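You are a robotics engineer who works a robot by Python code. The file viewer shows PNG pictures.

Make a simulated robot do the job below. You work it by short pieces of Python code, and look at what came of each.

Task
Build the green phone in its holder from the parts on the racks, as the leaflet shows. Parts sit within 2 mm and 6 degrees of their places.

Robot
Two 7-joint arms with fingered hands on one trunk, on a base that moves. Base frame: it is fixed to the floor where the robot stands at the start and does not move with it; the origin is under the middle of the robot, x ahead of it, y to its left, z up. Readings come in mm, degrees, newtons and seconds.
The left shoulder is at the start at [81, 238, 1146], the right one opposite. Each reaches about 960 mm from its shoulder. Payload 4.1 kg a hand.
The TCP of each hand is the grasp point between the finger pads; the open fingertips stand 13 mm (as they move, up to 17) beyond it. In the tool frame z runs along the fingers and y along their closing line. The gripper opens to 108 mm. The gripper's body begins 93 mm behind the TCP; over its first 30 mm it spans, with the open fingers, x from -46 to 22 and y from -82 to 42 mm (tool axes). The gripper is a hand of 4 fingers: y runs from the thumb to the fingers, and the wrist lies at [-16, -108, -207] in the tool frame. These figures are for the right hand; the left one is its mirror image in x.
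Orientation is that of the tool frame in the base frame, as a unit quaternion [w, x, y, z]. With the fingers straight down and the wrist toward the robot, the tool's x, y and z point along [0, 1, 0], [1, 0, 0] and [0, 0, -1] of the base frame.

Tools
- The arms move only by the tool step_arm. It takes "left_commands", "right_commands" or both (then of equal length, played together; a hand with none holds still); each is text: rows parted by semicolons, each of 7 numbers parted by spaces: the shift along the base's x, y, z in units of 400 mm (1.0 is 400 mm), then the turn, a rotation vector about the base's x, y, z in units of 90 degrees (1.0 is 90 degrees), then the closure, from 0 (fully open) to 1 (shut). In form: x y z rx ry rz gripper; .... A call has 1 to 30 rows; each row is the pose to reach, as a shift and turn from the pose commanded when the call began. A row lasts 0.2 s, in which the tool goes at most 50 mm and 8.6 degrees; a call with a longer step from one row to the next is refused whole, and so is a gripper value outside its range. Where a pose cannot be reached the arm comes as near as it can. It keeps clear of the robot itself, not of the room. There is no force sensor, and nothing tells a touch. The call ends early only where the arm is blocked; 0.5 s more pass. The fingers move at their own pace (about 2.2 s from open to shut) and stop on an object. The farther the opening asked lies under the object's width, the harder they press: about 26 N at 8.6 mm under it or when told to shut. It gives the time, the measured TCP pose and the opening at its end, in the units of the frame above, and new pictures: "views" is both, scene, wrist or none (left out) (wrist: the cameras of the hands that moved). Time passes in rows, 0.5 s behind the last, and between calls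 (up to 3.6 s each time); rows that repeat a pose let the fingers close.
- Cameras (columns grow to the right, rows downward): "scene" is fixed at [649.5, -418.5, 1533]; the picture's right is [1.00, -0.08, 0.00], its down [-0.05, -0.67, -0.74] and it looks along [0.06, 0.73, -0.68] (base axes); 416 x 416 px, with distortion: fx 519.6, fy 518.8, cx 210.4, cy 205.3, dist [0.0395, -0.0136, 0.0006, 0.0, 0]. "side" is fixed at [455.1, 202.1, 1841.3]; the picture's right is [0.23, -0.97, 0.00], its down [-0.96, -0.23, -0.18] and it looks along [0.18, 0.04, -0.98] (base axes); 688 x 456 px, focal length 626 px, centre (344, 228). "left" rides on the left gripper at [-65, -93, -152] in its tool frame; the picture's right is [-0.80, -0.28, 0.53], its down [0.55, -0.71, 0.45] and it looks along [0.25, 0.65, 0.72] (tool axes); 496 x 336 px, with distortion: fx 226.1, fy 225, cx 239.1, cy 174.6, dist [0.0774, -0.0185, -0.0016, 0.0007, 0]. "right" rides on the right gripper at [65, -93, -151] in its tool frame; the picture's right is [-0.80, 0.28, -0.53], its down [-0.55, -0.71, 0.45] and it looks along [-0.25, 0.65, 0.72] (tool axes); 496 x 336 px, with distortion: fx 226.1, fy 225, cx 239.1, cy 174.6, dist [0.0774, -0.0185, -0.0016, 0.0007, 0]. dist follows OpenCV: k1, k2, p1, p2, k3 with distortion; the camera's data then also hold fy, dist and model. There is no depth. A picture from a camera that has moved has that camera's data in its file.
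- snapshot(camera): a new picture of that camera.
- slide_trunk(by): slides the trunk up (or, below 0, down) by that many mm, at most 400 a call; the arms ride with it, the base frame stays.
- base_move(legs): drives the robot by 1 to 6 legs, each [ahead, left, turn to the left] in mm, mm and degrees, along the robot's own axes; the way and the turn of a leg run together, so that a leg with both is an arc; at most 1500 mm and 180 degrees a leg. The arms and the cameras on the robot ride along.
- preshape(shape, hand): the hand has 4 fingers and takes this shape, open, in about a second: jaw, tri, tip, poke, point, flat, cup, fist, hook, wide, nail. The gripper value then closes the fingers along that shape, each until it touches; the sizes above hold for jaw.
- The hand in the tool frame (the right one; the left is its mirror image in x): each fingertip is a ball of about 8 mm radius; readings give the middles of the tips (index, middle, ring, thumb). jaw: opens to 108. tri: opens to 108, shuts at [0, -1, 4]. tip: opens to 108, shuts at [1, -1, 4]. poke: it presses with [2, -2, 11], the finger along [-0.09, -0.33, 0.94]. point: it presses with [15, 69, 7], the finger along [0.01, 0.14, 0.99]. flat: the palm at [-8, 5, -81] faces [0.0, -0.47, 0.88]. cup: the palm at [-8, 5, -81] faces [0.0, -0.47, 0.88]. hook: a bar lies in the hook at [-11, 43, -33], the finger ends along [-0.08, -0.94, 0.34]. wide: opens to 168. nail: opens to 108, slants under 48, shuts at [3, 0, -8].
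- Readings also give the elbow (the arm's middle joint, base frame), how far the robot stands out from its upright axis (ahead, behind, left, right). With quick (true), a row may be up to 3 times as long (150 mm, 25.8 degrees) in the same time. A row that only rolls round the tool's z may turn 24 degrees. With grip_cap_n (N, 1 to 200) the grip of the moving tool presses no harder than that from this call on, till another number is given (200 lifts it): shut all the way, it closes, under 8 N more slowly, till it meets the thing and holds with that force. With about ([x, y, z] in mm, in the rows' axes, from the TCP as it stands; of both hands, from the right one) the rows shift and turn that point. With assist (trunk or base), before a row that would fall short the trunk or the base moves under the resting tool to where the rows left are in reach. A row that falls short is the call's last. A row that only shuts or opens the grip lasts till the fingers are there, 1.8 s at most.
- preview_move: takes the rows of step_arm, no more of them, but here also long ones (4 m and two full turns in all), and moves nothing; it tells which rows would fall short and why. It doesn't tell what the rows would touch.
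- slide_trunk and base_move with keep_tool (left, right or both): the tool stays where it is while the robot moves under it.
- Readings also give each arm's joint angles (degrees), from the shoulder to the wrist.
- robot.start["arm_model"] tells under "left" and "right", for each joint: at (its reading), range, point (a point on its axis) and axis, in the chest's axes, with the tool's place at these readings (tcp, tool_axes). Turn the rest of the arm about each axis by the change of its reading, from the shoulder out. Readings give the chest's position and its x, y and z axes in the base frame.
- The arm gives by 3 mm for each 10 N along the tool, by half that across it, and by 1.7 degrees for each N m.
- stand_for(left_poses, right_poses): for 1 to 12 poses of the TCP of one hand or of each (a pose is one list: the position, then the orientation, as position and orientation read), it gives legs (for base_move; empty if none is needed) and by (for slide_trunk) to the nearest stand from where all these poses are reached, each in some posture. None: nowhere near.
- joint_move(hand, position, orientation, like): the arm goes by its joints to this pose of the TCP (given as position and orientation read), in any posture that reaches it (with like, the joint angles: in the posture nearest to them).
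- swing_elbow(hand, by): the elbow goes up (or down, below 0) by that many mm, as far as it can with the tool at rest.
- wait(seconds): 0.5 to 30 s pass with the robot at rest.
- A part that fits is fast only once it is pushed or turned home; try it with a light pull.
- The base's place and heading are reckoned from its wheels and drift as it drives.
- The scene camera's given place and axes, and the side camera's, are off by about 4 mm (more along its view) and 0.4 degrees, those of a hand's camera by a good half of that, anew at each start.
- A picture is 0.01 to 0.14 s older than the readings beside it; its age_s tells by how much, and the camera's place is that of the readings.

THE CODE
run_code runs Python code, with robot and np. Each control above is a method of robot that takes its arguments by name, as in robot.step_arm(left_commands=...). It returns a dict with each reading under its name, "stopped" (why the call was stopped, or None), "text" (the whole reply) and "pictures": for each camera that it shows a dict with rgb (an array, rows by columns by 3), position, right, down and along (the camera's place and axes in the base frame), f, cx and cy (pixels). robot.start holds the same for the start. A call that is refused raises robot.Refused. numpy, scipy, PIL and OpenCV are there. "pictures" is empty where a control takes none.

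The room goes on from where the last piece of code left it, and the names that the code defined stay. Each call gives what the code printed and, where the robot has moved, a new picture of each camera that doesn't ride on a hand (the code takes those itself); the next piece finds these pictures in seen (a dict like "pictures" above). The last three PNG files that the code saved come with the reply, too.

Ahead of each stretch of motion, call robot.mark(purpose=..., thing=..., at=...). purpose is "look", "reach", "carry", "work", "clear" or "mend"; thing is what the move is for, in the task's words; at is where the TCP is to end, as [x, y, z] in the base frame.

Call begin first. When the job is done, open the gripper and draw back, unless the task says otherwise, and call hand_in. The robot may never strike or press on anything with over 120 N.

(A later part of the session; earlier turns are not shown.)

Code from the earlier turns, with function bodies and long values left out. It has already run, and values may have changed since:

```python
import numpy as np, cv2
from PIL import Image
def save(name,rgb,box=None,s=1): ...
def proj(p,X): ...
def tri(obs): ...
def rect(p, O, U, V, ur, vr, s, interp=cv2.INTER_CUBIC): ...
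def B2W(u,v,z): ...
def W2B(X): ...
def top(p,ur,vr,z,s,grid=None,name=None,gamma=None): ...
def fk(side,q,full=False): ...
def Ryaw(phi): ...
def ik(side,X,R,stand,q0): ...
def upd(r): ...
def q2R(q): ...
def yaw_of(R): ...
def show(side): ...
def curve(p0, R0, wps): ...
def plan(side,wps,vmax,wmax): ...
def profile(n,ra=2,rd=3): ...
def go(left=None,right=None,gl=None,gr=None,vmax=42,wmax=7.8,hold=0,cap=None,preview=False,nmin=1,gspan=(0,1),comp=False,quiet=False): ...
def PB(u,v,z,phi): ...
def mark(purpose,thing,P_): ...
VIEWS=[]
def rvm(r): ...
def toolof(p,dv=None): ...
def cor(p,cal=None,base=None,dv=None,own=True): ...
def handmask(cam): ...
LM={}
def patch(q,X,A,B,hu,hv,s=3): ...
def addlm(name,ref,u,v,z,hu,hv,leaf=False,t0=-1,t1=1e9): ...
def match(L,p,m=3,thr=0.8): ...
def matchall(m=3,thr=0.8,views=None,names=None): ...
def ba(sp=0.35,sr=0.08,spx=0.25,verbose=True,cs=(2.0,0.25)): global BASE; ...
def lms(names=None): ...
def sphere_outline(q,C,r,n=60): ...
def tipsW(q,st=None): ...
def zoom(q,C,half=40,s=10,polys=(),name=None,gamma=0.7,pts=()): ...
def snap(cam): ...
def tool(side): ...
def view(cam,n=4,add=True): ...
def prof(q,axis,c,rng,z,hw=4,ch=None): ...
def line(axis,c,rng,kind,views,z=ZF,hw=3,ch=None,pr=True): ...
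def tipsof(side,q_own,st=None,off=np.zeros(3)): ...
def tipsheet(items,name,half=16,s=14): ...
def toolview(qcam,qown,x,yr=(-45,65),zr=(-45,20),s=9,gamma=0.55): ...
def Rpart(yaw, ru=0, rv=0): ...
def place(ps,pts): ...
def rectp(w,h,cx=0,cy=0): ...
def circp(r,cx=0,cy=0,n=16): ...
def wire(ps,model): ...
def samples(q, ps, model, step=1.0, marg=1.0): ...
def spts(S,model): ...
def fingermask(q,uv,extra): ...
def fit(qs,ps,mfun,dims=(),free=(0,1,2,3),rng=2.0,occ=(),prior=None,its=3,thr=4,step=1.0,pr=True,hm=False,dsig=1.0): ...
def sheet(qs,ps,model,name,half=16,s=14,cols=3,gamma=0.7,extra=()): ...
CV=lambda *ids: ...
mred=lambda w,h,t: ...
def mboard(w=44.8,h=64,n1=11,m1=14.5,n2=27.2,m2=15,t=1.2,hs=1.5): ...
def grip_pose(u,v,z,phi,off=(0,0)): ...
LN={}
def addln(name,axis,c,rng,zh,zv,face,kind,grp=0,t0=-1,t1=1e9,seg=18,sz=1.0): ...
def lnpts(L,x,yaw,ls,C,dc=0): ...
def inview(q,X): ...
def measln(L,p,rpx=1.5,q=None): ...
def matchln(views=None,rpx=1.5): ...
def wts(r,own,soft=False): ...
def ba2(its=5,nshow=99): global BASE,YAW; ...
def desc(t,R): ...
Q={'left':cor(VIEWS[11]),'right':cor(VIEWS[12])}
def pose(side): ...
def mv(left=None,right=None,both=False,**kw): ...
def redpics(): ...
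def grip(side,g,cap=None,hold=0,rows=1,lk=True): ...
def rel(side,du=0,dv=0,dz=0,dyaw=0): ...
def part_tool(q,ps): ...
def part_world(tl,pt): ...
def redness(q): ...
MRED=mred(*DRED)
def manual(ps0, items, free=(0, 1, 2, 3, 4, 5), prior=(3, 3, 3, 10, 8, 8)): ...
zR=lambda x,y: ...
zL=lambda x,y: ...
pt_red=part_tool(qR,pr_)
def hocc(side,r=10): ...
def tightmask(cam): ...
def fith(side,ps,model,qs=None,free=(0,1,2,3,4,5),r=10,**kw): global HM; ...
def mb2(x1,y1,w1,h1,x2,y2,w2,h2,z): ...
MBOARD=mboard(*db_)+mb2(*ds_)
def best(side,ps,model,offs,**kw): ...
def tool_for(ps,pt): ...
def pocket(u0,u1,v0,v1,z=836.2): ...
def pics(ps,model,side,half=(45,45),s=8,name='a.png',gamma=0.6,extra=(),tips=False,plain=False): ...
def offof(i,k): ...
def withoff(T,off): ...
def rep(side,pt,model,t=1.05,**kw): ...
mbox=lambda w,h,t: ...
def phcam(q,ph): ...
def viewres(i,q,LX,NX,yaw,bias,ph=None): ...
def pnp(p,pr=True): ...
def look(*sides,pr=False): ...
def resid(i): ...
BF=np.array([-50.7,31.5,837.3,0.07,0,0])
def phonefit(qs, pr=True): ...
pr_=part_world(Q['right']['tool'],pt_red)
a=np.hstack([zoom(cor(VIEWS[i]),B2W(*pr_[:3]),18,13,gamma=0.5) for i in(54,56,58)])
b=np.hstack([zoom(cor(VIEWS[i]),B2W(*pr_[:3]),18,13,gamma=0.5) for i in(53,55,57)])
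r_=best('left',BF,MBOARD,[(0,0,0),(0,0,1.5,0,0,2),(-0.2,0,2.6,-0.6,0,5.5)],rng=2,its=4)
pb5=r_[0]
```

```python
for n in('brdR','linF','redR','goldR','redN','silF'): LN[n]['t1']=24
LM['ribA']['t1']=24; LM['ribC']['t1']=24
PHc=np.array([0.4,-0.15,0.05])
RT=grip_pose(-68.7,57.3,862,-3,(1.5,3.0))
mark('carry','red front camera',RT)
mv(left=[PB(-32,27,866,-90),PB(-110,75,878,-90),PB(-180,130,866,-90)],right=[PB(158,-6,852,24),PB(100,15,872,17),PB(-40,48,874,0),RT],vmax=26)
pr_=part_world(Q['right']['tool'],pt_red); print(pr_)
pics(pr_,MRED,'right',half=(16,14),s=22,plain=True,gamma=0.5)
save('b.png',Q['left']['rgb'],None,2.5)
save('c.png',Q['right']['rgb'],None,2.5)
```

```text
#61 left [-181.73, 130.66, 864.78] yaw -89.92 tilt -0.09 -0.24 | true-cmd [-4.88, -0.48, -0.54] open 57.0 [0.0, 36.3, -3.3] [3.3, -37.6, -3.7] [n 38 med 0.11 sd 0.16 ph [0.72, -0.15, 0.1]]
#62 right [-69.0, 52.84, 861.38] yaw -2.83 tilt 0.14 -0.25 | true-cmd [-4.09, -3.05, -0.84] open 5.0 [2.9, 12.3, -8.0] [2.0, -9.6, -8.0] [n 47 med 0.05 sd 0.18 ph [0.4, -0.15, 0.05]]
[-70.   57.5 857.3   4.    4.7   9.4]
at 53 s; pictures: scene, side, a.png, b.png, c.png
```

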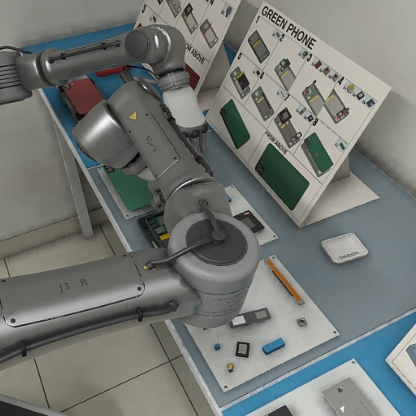

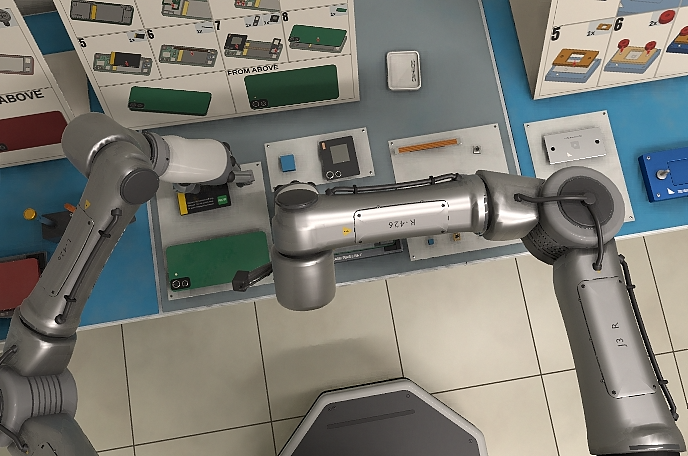

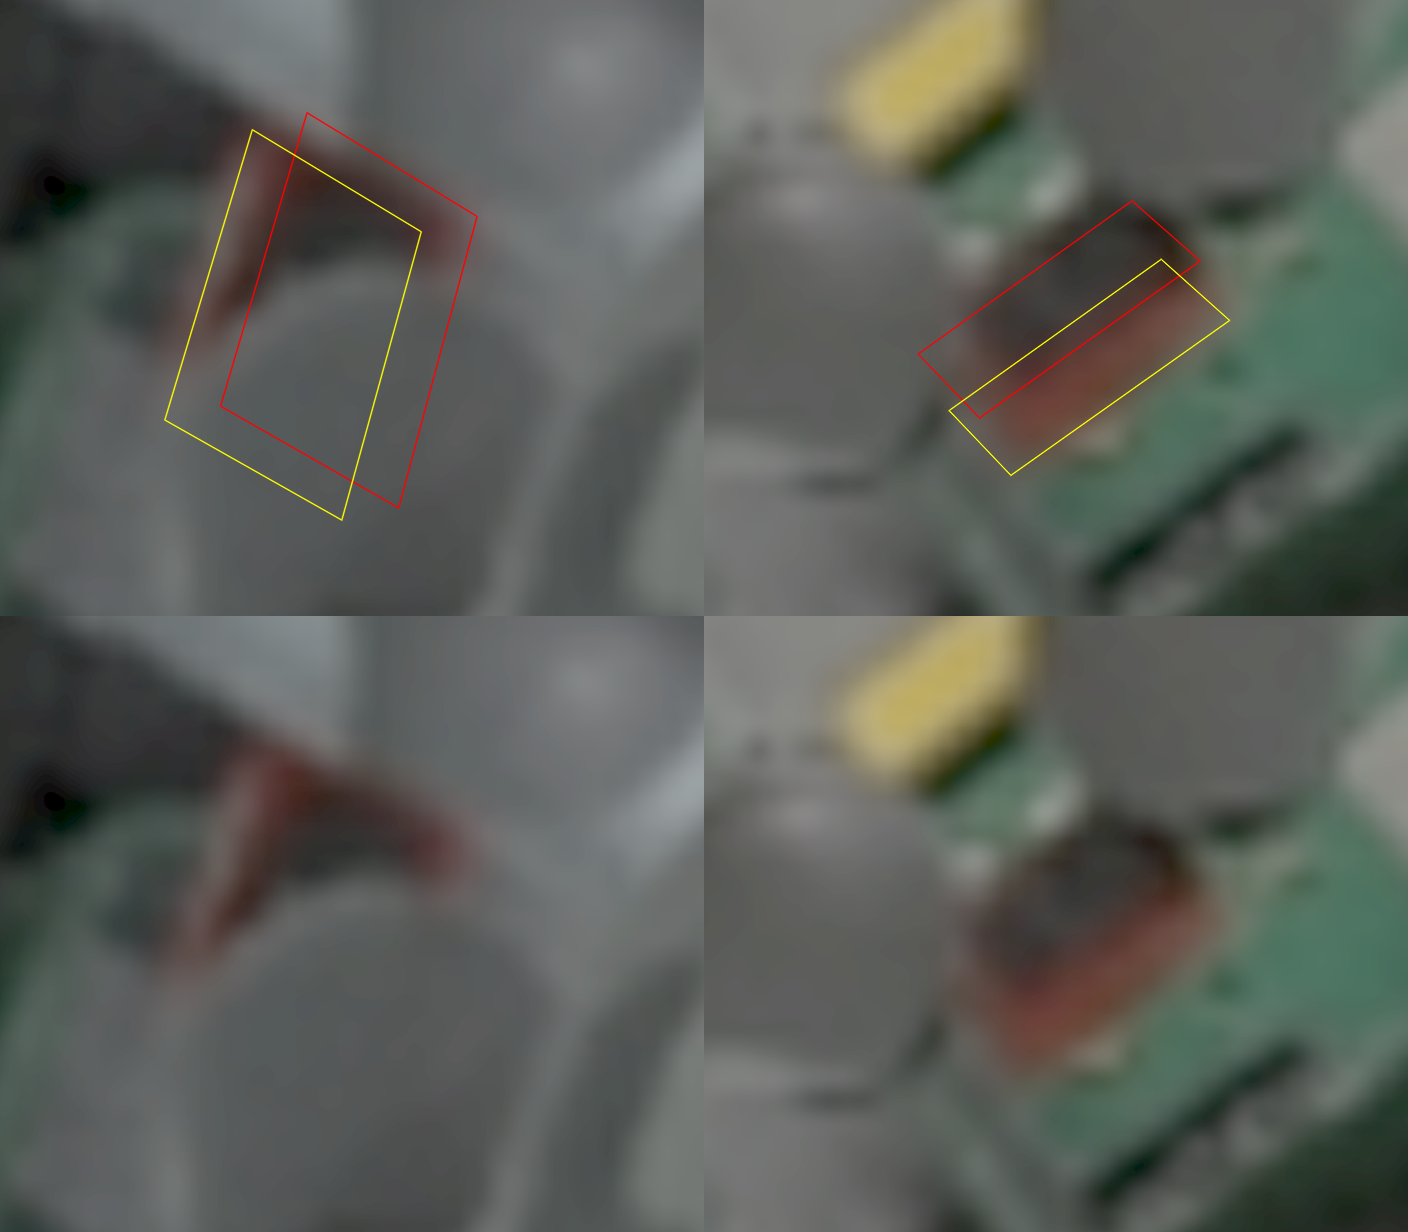

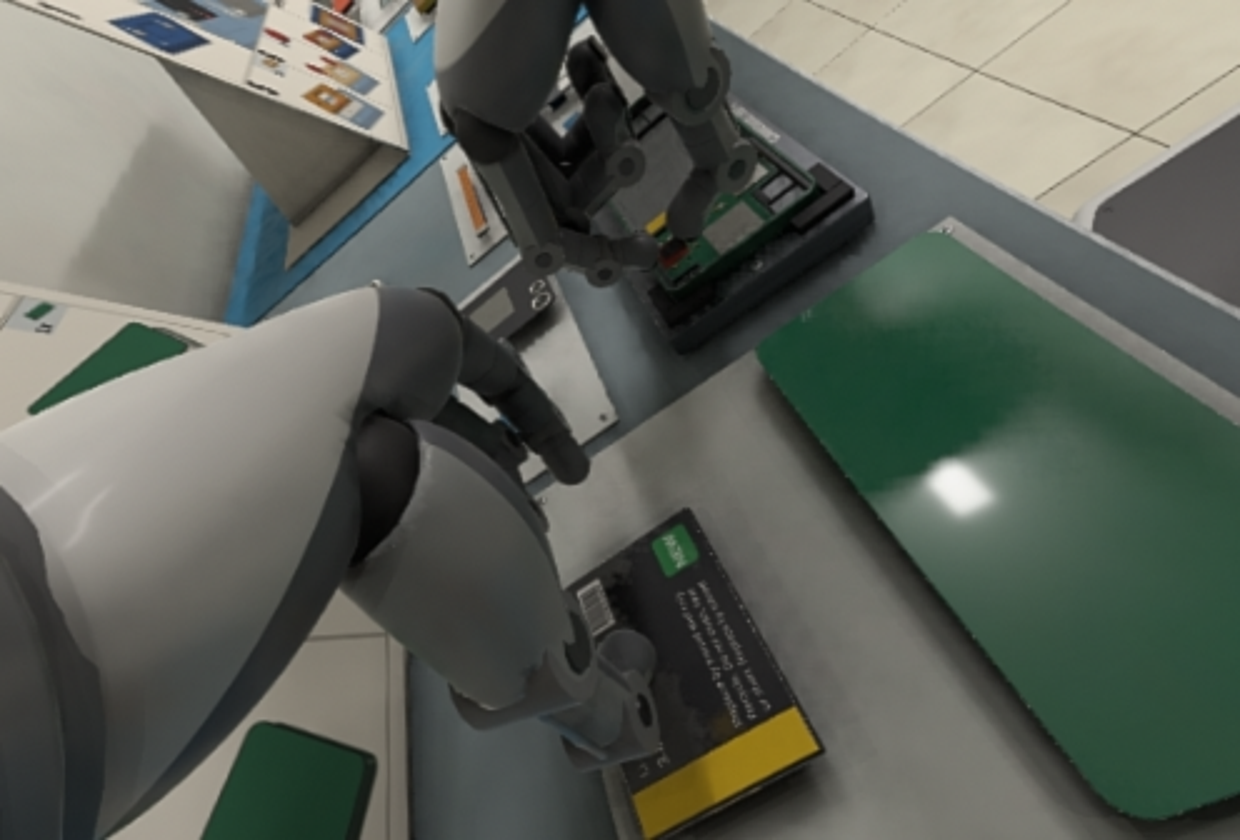

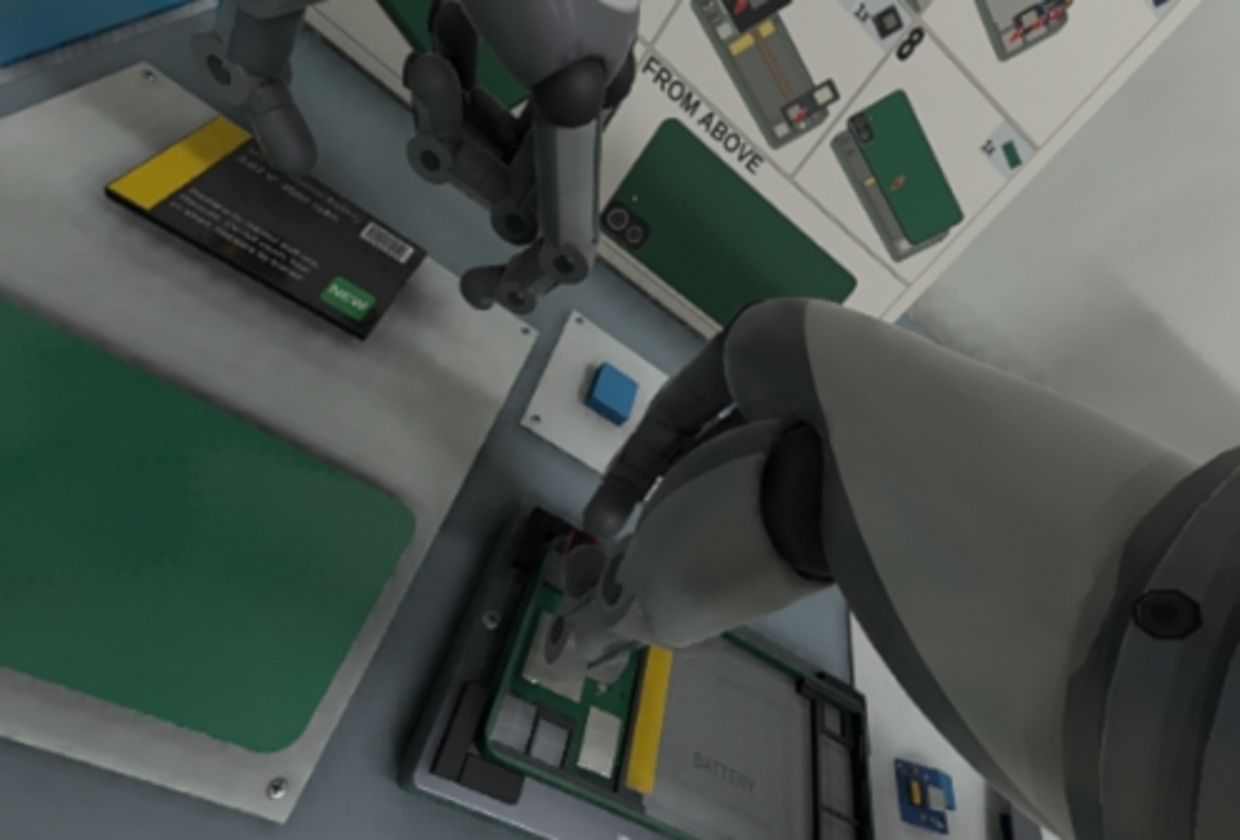

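```python
qR,qL=Q['right'],Q['left']
def zo(q,ps,half,s,dx=0,dy=0):
    o=proj(q,B2W(*ps[:3]))[0]-np.array(half,float); return lambda x,y:o+np.array([x-dx,y-dy])/s
zR=zo(qR,pr_,(16,14),22); zL=zo(qL,pr_,(16,14),22,704)
w,h,t=4.5,6.2,3.3
FT=[(-w,h,0),(w,h,0)];LB=[(-w,h,-t),(-w,-h,-t)];LT=[(-w,h,0),(-w,-h,0)];RTt=[(w,h,0),(w,-h,0)]
it=[(qR,FT,zR(300,128)),(qR,FT,zR(370,162)),(qR,FT,zR(440,205)),(qR,LB,zR(222,160)),(qR,LB,zR(193,250)),(qR,LB,zR(160,345)),(qR,RTt,zR(472,245)),(qR,LT,zR(255,170)),(qR,LT,zR(215,290)),
    (qL,LT,zL(1030,385)),(qL,LT,zL(1175,280)),(qL,LB,zL(1050,452)),(qL,LB,zL(1205,335)),(qL,RTt,zL(990,275)),(qL,RTt,zL(1090,205)),(qL,(-w,h,-t),zL(1020,468)),(qL,(-w,-h,-t),zL(1232,312))]
pm=manual([-70,57.5,857.3,2,0,2],it)
MRED=mred(9.0,12.4,3.3)
pf=fith('right',pm,MRED,rng=1.0,its=3,r=7,step=0.7)
pics(pm,MRED,'right',half=(16,14),s=22,gamma=0.5)
print(part_tool(qR,pm)[0])
resid(61)
```

```text
manual [-71.67, 56.52, 858.81, -2.9, -1.24, -0.08] res [-1.5, -0.1, 0.1, -1.3, -0.5, -0.1, 1.4, -0.6, 0.1, 1.1, 0.7, -0.5, -0.2, 0.6, -0.0, 0.4, -0.1, 1.3, -0.8]
pose [-71.87, 57.49, 858.68, -2.19, -11.97, -11.96] dims [] sd [0.22, 0.18, 0.17, 2.03, 3.34, 3.19] | n,med px [(61, 38, 0.16), (62, 24, 0.14)]
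[2.9 3.5 2.6]
61 {'logo': [-0.03, 0.21], 'byN': [-0.34, -0.68], 'lf14': [-0.26, -0.13], 'lf15': [0.09, 0.3], 'mR': [-0.17], 'mN': [-0.12, 0.02, -0.01], 'rL': [0.02], 'rF': [0.05, 0.01, -0.04, 0.08, 0.1, 0.07], 'lR': [-0.16], 'lN': [-0.39, -0.41], 'kLn': [0.04, 0.15], 'kNl': [-0.23, -0.22], 'kI1': [-0.15], 'tabN': [0.33, 0.17, 0.1, 0.05, -0.06, -0.01, -0.02, -0.03], 'camM': [-0.05], 'spkF': [0.0], 'batR': [-0.03]}
at 53 s; pictures: a.png
```

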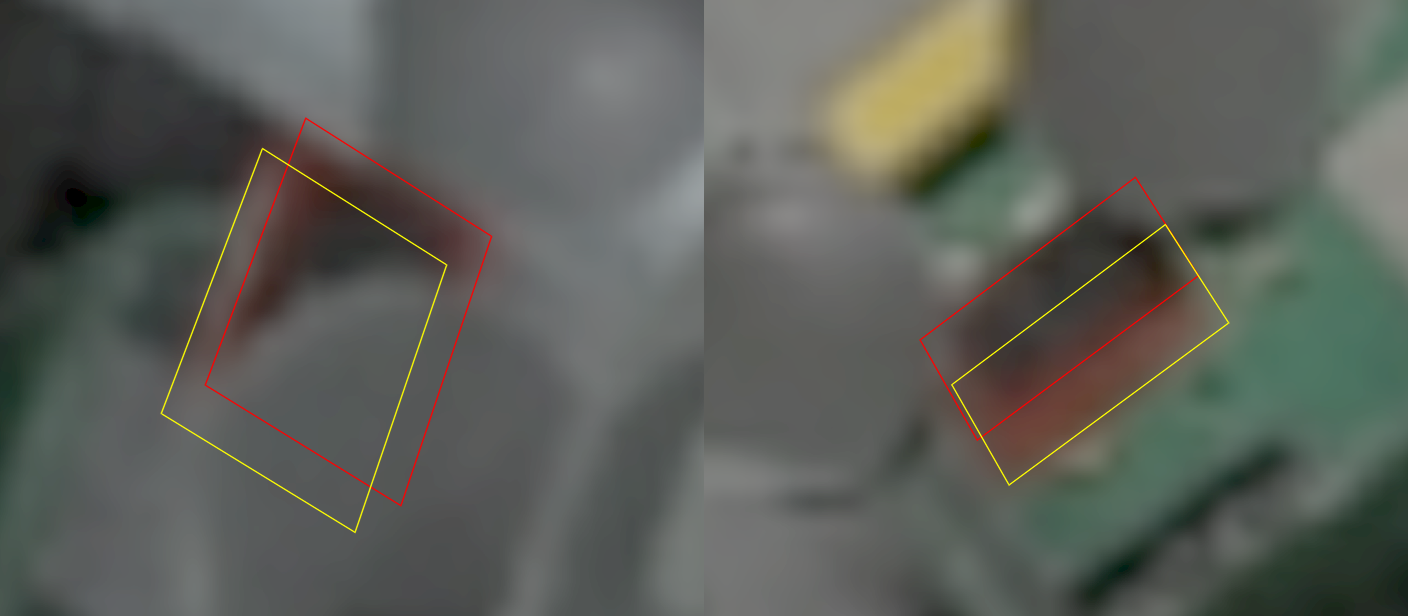

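```python
pm[3:]=[-2.8,0,0]; pt_red=part_tool(qR,pm)
T=tool_for([-68.4,57.1,848.5,0.1,0,0],pt_red)
mark('carry','red front camera',T)
mv(right=[T],vmax=4,wmax=2,both=True)
pr_=part_world(Q['right']['tool'],pt_red); print(pr_)
PK=[pocket(-73.6,-63.5,50.5,63.9,836.5)]
pics(pr_,MRED,'right',half=(16,14),s=22,plain=True,gamma=0.5)
```

```text
#63 left [-180.98, 130.45, 865.02] yaw -89.93 tilt 0.08 -0.21 | true-cmd [-4.13, -0.69, -0.3] open 57.0 [0.0, 36.3, -3.3] [3.3, -37.6, -3.7] [n 39 med 0.09 sd 0.17 ph [0.77, -0.24, 0.05]]
#64 right [-66.15, 54.47, 850.96] yaw -0.01 tilt 0.00 -0.10 | true-cmd [-4.69, -2.14, -0.95] open 4.8 [2.7, 12.2, -7.6] [2.0, -8.1, -7.2] [n 50 med 0.05 sd 0.17 ph [0.4, -0.15, 0.05]]
[-69.   58.  848.4   0.   -0.2   0.1]
at 55 s; pictures: scene, side, a.png
```

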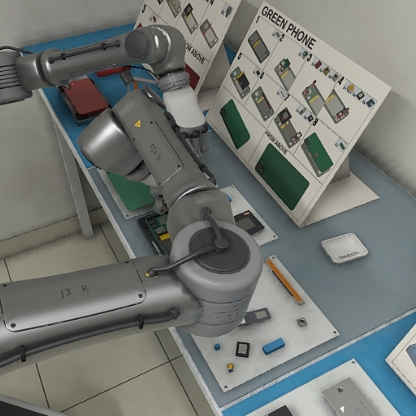

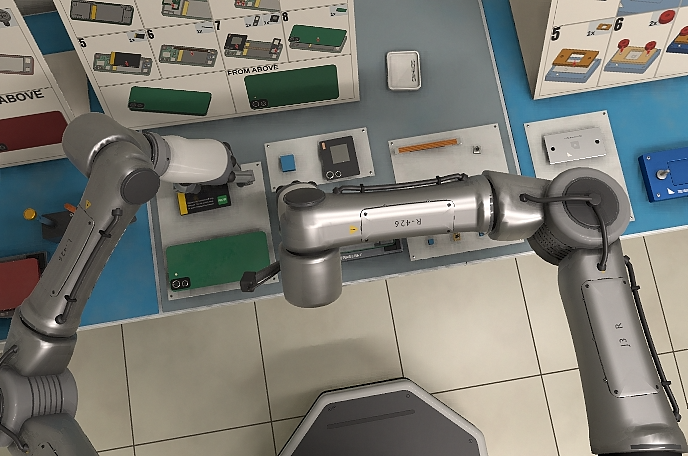

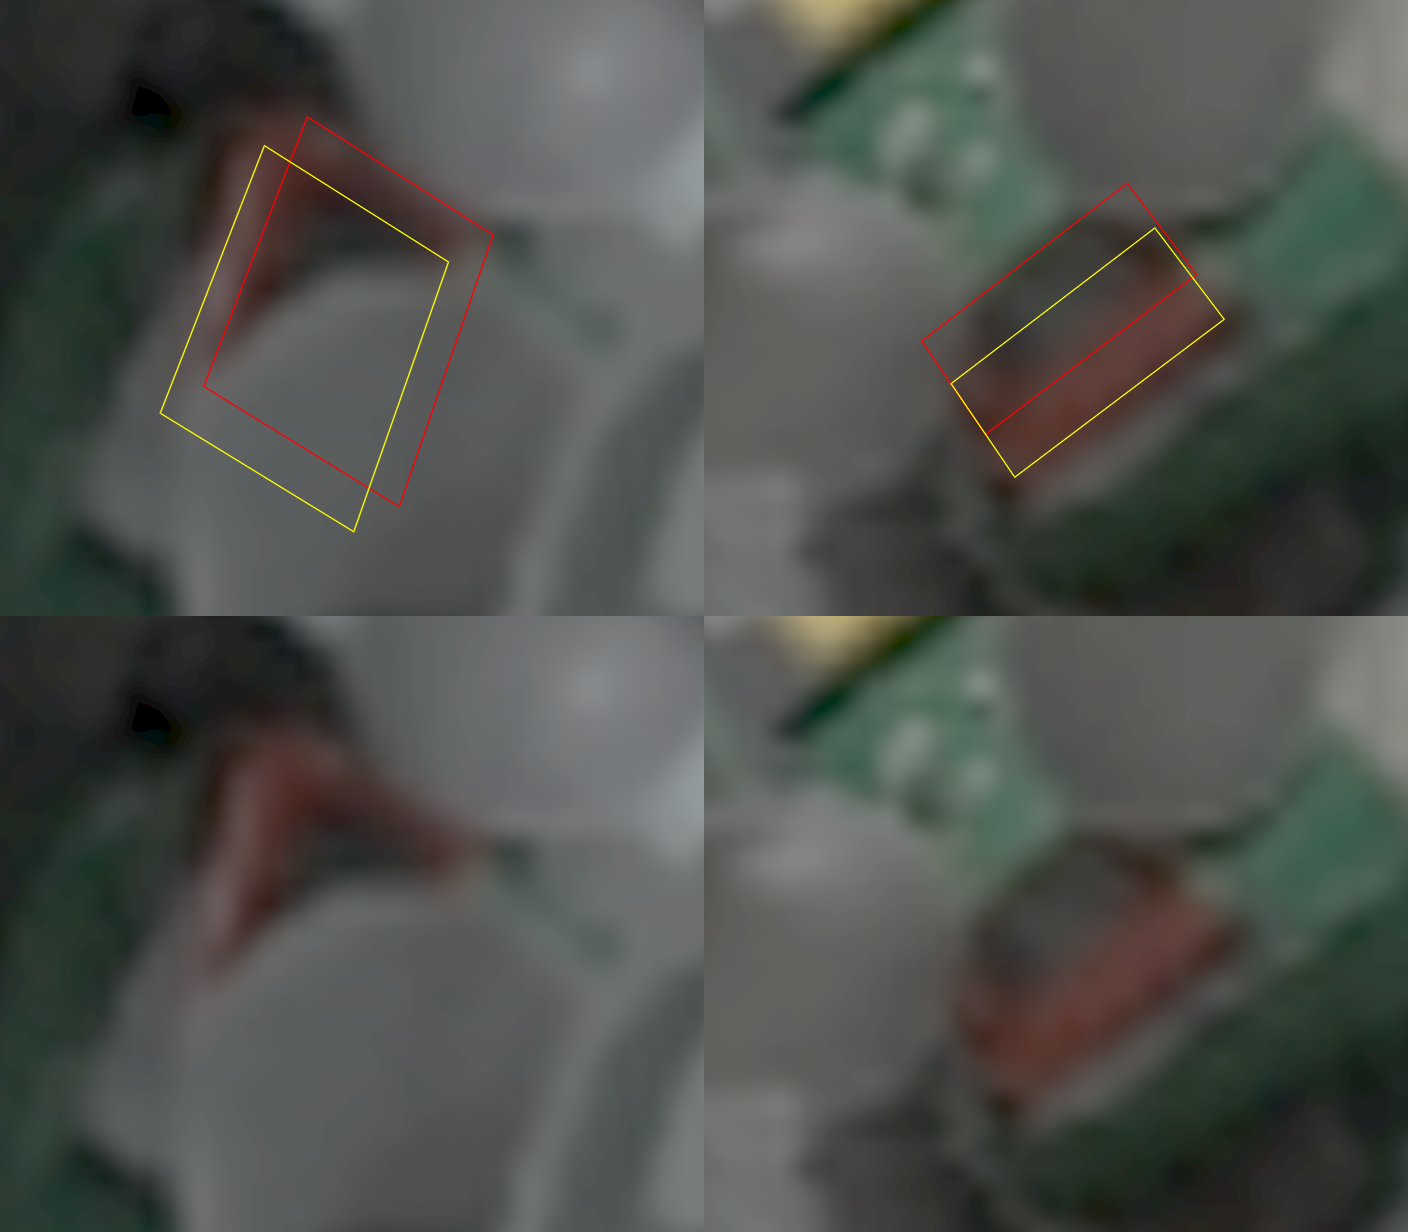

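```python
qR,qL=Q['right'],Q['left']
zR=zo(qR,pr_,(16,14),22); zL=zo(qL,pr_,(16,14),22,704)
it=[(qR,FT,zR(300,122)),(qR,FT,zR(370,162)),(qR,FT,zR(440,205)),(qR,LB,zR(222,160)),(qR,LB,zR(195,260)),(qR,LB,zR(170,360)),(qR,RTt,zR(475,245)),(qR,LT,zR(265,160)),(qR,LT,zR(222,310)),
    (qL,LB,zL(1050,467)),(qL,LB,zL(1215,347)),(qL,RTt,zL(990,278)),(qL,RTt,zL(1080,212)),(qL,(-w,h,-t),zL(1022,492)),(qL,(-w,-h,-t),zL(1250,318))]
pm=manual(pr_,it,prior=(2,2,2,5,5,5))
pf=fith('right',pm,MRED,rng=1.0,its=3,r=7,step=0.7,prior=[2,2,2,4,4,4])
pics(pm,MRED,'right',half=(16,14),s=22,gamma=0.5)
print(part_tool(qR,pm)[0])
```

```text
manual [-69.82, 57.67, 848.54, 2.66, 0.62, -3.56] res [0.5, 0.1, -0.7, -2.0, -0.9, 0.4, 1.0, 0.2, 1.3, -0.3, -1.5, 1.7, 1.0, 0.9, -1.3, -1.6, 0.0]
pose [-70.44, 58.55, 848.48, 7.25, 2.44, -23.37] dims [] sd [0.36, 0.17, 0.23, 2.07, 3.56, 4.98] | n,med px [(63, 41, 0.15), (64, 19, 0.13)]
[3.7 3.2 2.4]
at 55 s; pictures: a.png
```

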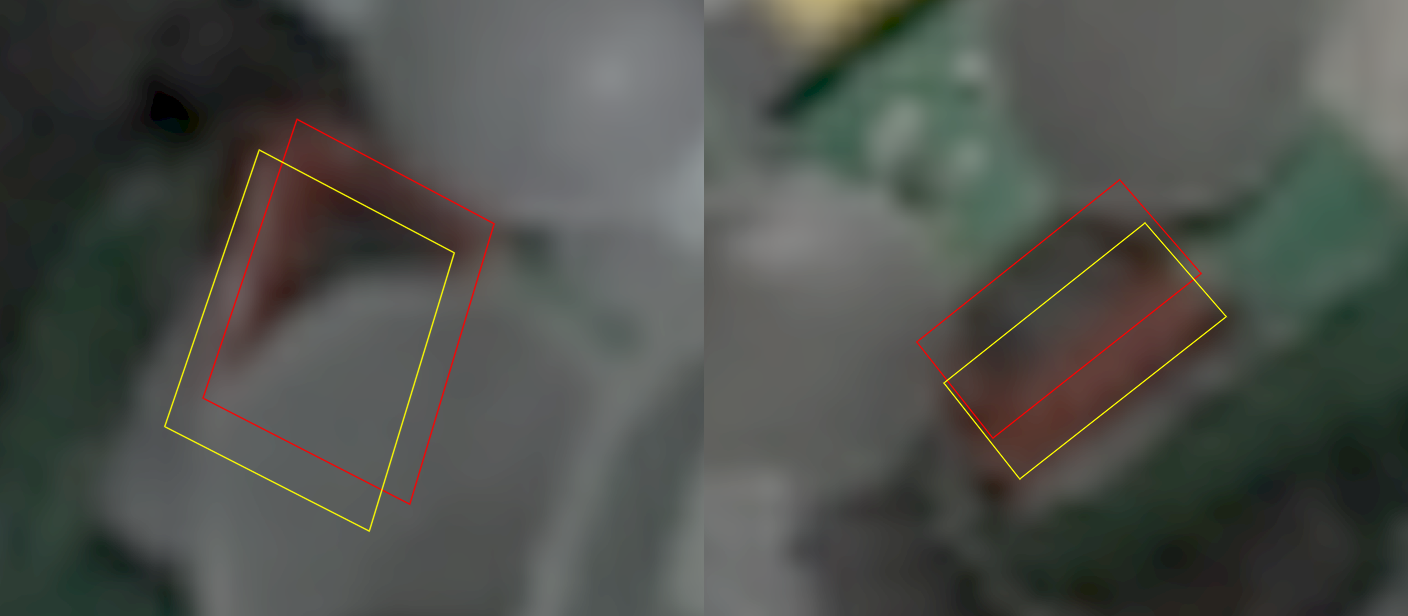

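```python
pm=np.array([-69.85,57.8,848.5,2,0,-6]); pt_red=part_tool(qR,pm)
T=tool_for([-68.45,57.0,843.6,0.5,0,-5],pt_red)
mark('carry','red front camera',T)
mv(right=[T],vmax=2.5,wmax=2,both=True)
pr_=part_world(Q['right']['tool'],pt_red); print(pr_)
pics(pr_,MRED,'right',half=(16,14),s=22,plain=True,gamma=0.45)
```

```text
#65 left [-180.83, 130.7, 864.23] yaw -89.93 tilt -0.12 -0.30 | true-cmd [-3.98, -0.43, -1.09] open 57.0 [0.0, 36.3, -3.3] [3.3, -37.6, -3.7] [n 38 med 0.09 sd 0.23 ph [0.69, -0.11, 0.13]]
#66 right [-64.05, 53.56, 846.06] yaw -1.31 tilt 0.26 0.60 | true-cmd [-3.95, -2.15, -0.88] open 4.2 [3.0, 11.7, -8.3] [2.3, -9.6, -8.2] [n 47 med 0.06 sd 0.17 ph [0.4, -0.15, 0.05]]
[-67.7  57.  843.7   0.7   0.1  -5.3]
at 56 s; pictures: scene, side, a.png
```

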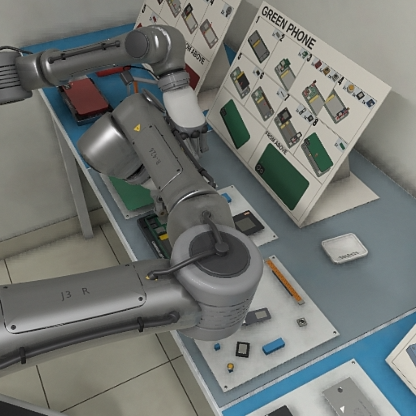

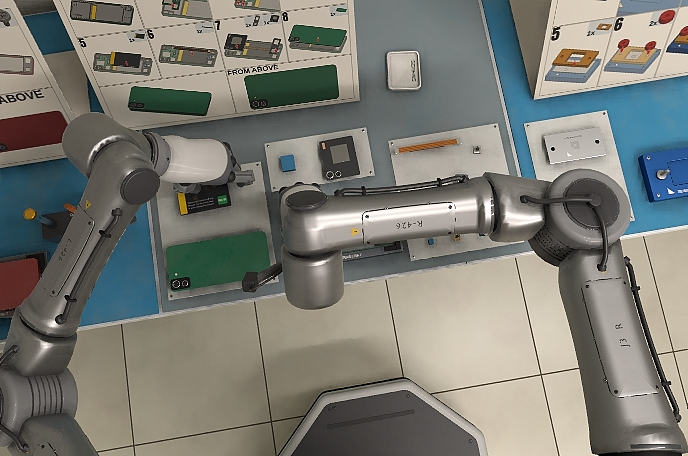

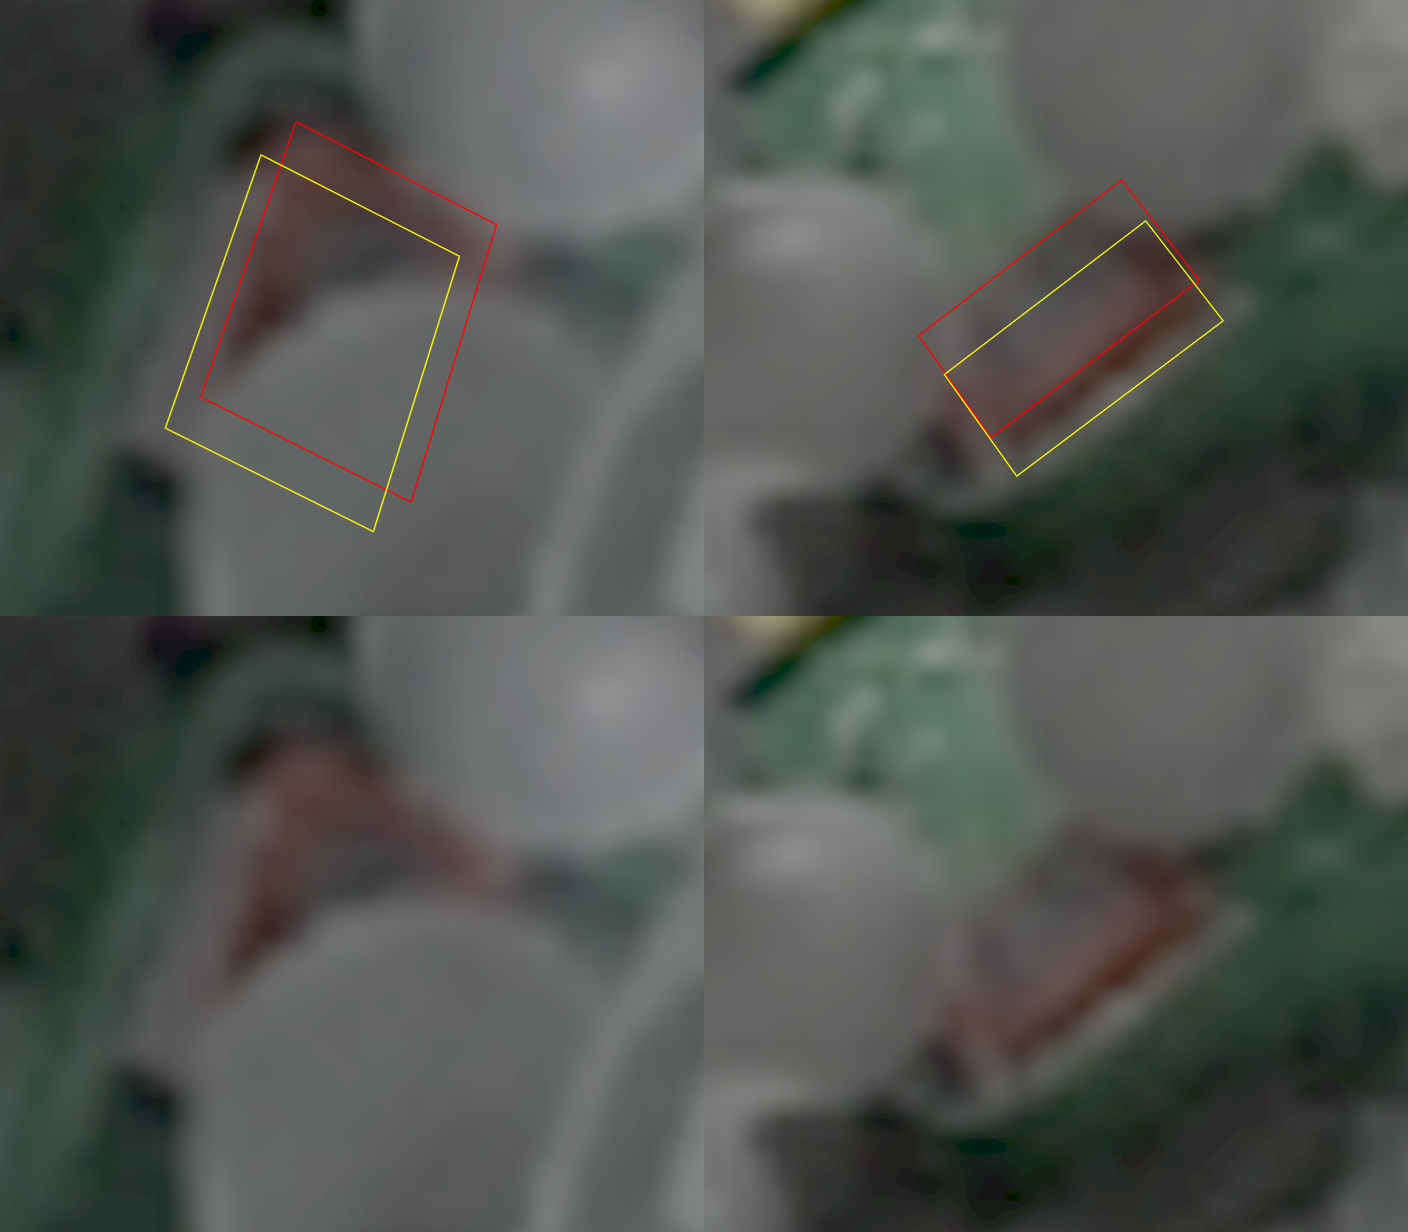

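```python
mv(right=[rel('right',-0.9,0.5,-2.2)],comp=False,vmax=2,both=True)
pr_=part_world(Q['right']['tool'],pt_red); print(pr_)
pics(pr_,MRED,'right',half=(16,14),s=22,plain=True,gamma=0.45,extra=[pocket(-73.6,-63.5,50.5,63.9,840.5)])
```

```text
#67 left [-180.69, 130.56, 864.3] yaw -89.93 tilt -0.07 -0.30 | true-cmd [-3.85, -0.57, -1.02] open 57.0 [0.0, 36.3, -3.3] [3.3, -37.6, -3.7] [n 40 med 0.10 sd 0.22 ph [0.7, -0.12, 0.12]]
#68 right [-64.76, 53.37, 845.34] yaw -1.30 tilt 0.34 0.66 | true-cmd [-3.75, -2.84, 0.6] open 4.5 [3.0, 11.7, -8.3] [2.3, -9.6, -8.2] [n 47 med 0.08 sd 0.17 ph [0.4, -0.15, 0.05]]
[-68.4  56.8 842.9   0.7   0.2  -5.2]
at 57 s; pictures: scene, side, a.png
```

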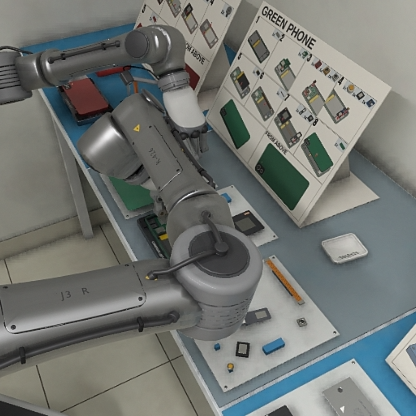

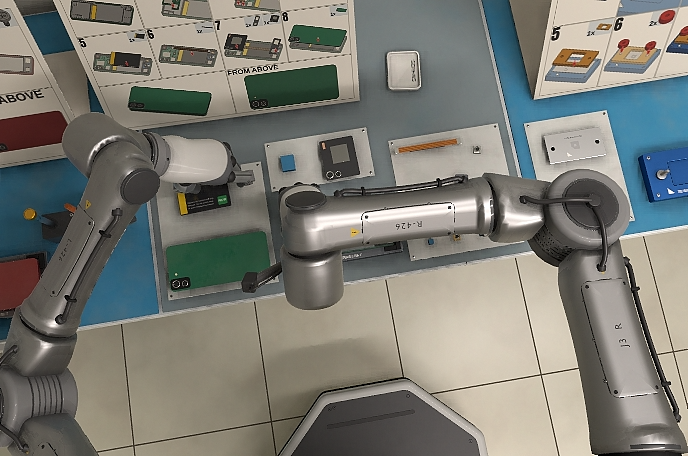

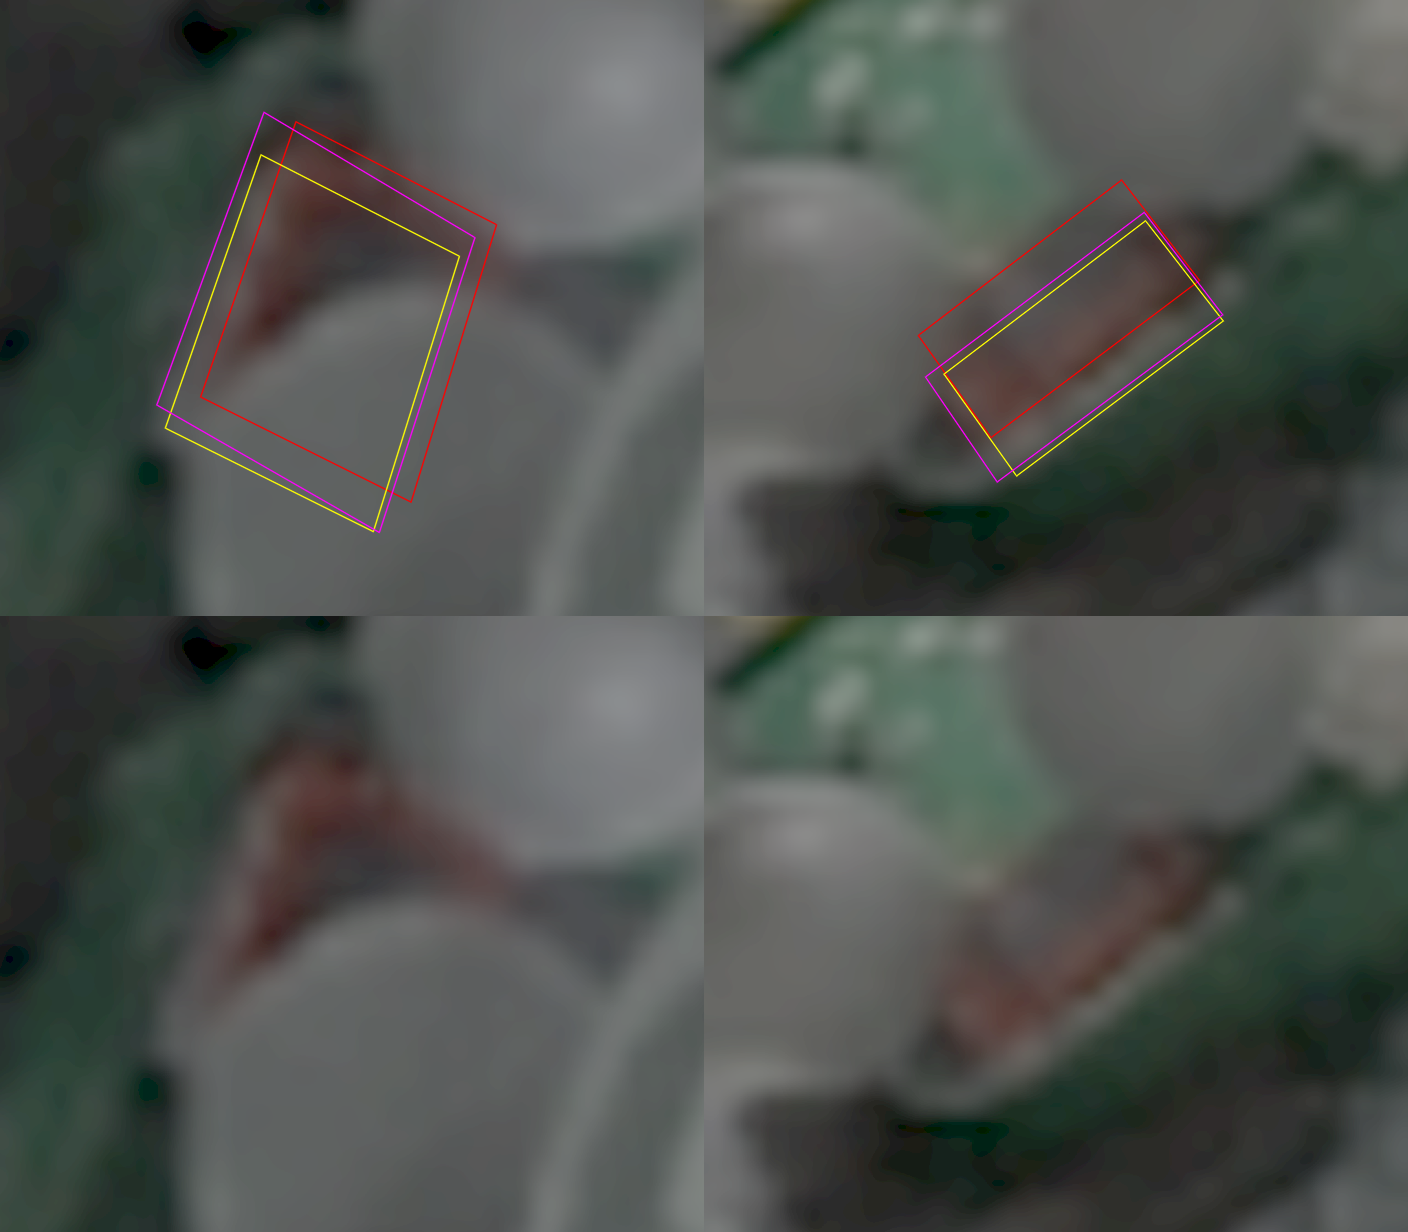

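```python
mv(right=[rel('right',-0.8,1.0,1.0)],comp=False,vmax=2,both=True)
pr_=part_world(Q['right']['tool'],pt_red); print(pr_)
pics(pr_,MRED,'right',half=(16,14),s=22,plain=True,gamma=0.45,extra=[pocket(-73.6,-63.5,50.5,63.9,840.5)])
```

```text
#69 left [-180.55, 130.55, 864.31] yaw -89.92 tilt -0.13 -0.31 | true-cmd [-3.7, -0.58, -1.02] open 57.0 [0.0, 36.3, -3.3] [3.3, -37.6, -3.7] [n 36 med 0.06 sd 0.23 ph [0.42, -0.15, 0.13]]
#70 right [-65.59, 54.89, 845.07] yaw -1.31 tilt 0.31 0.68 | true-cmd [-3.79, -2.32, -0.66] open 6.4 [3.4, 10.8, -7.3] [2.1, -11.6, -9.7] [n 45 med 0.06 sd 0.18 ph [0.4, -0.15, 0.05]]
[-69.3  58.3 842.7   0.7   0.2  -5.2]
at 58 s; pictures: scene, side, a.png
```

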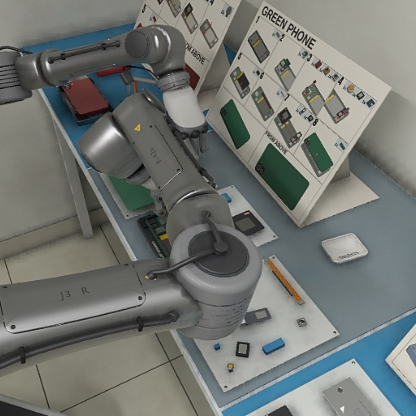

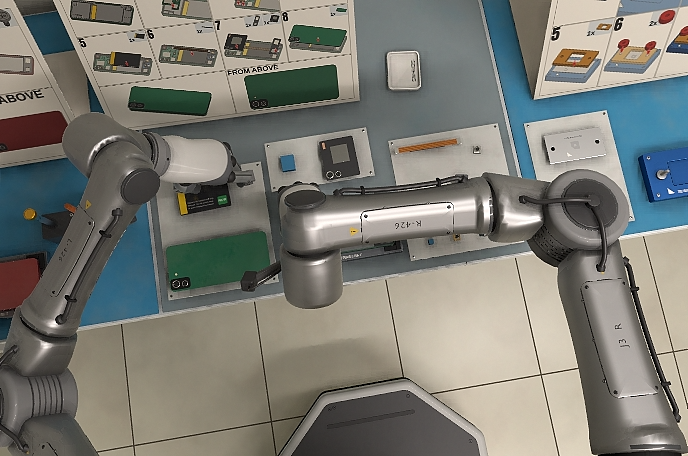

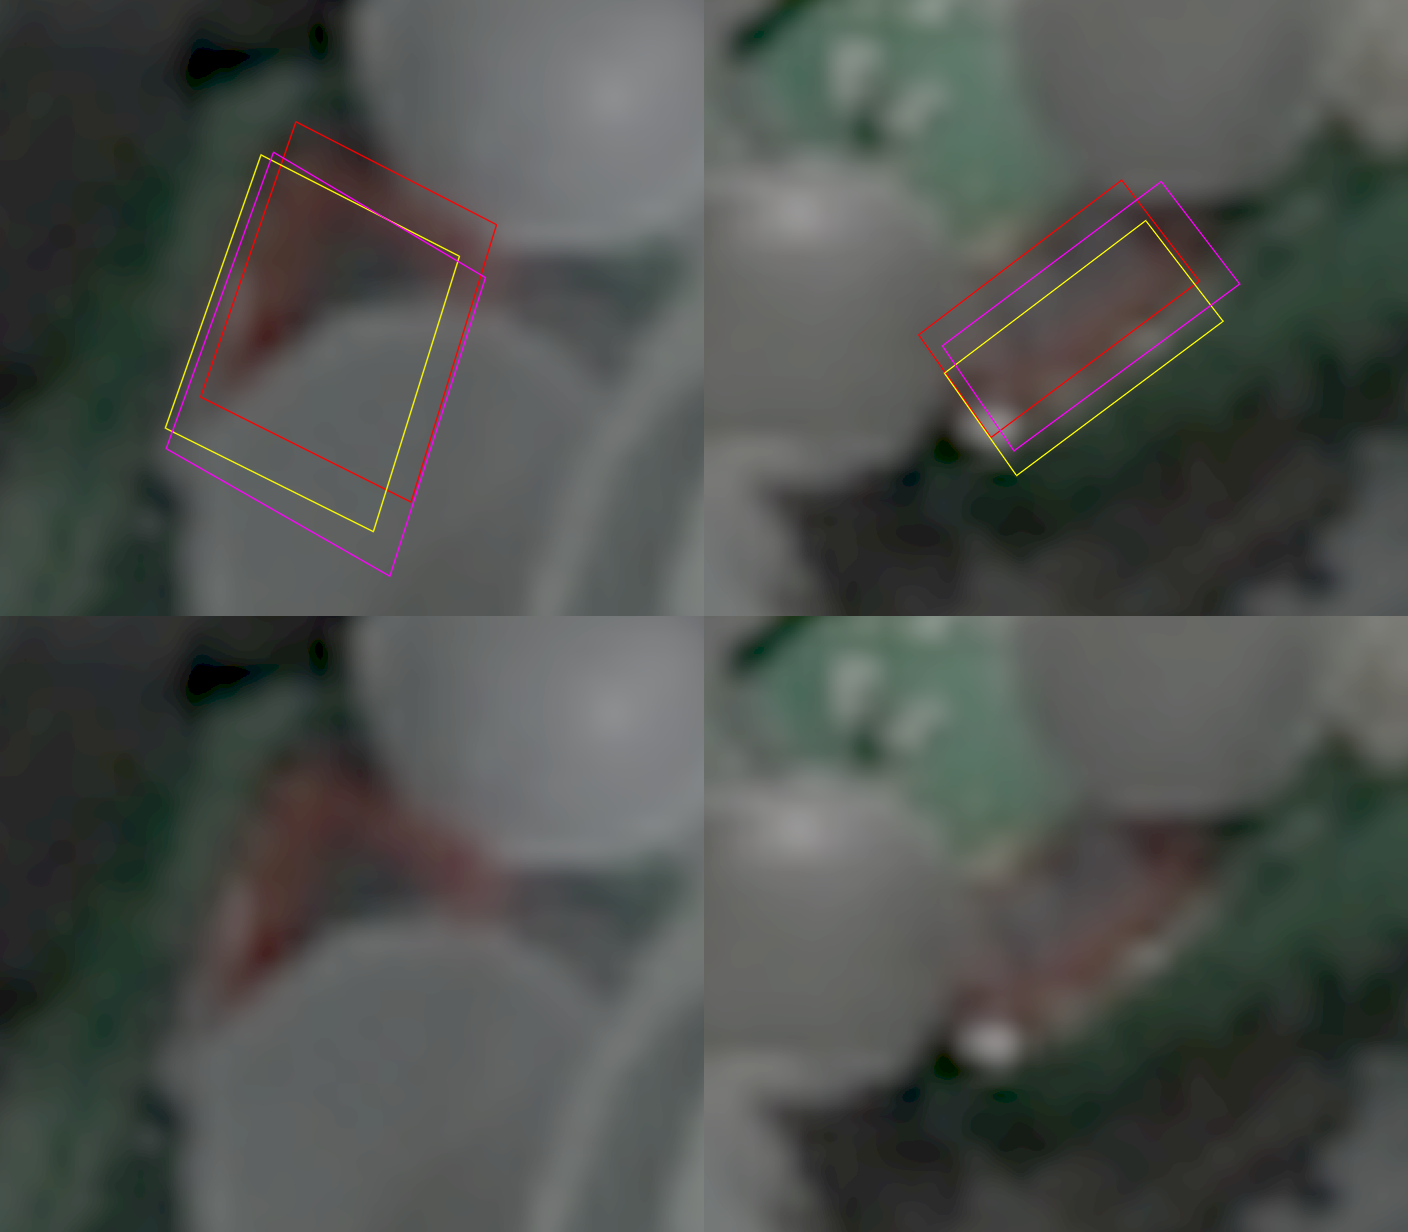

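```python
mark('clear','red front camera',Q['right']['tool'][0]+[0,0,12])
grip('right',0.84,lk=False)
mv(right=[rel('right',0,0,12)],comp=False,vmax=6,gr=0.80,both=True)
pr_=np.array([-68.55,57.2,839.2,0,0,0])
pics(pr_,MRED,'right',half=(18,15),s=20,plain=True,gamma=0.45)
```

```text
#71 left [-180.79, 130.69, 864.41] yaw -89.93 tilt -0.07 -0.29 | true-cmd [-3.94, -0.44, -0.92] open 57.0 [0.0, 36.3, -3.3] [3.3, -37.6, -3.7] [n 37 med 0.07 sd 0.22 ph [0.53, -0.09, 0.13]]
#72 right [-65.87, 53.82, 856.37] yaw -1.31 tilt 0.24 0.63 | true-cmd [-4.07, -3.38, -1.37] open 18.6 [2.2, 18.4, -8.3] [0.3, -19.0, -8.2] [n 50 med 0.07 sd 0.17 ph [0.4, -0.15, 0.05]]
at 61 s; pictures: scene, side, a.png
```

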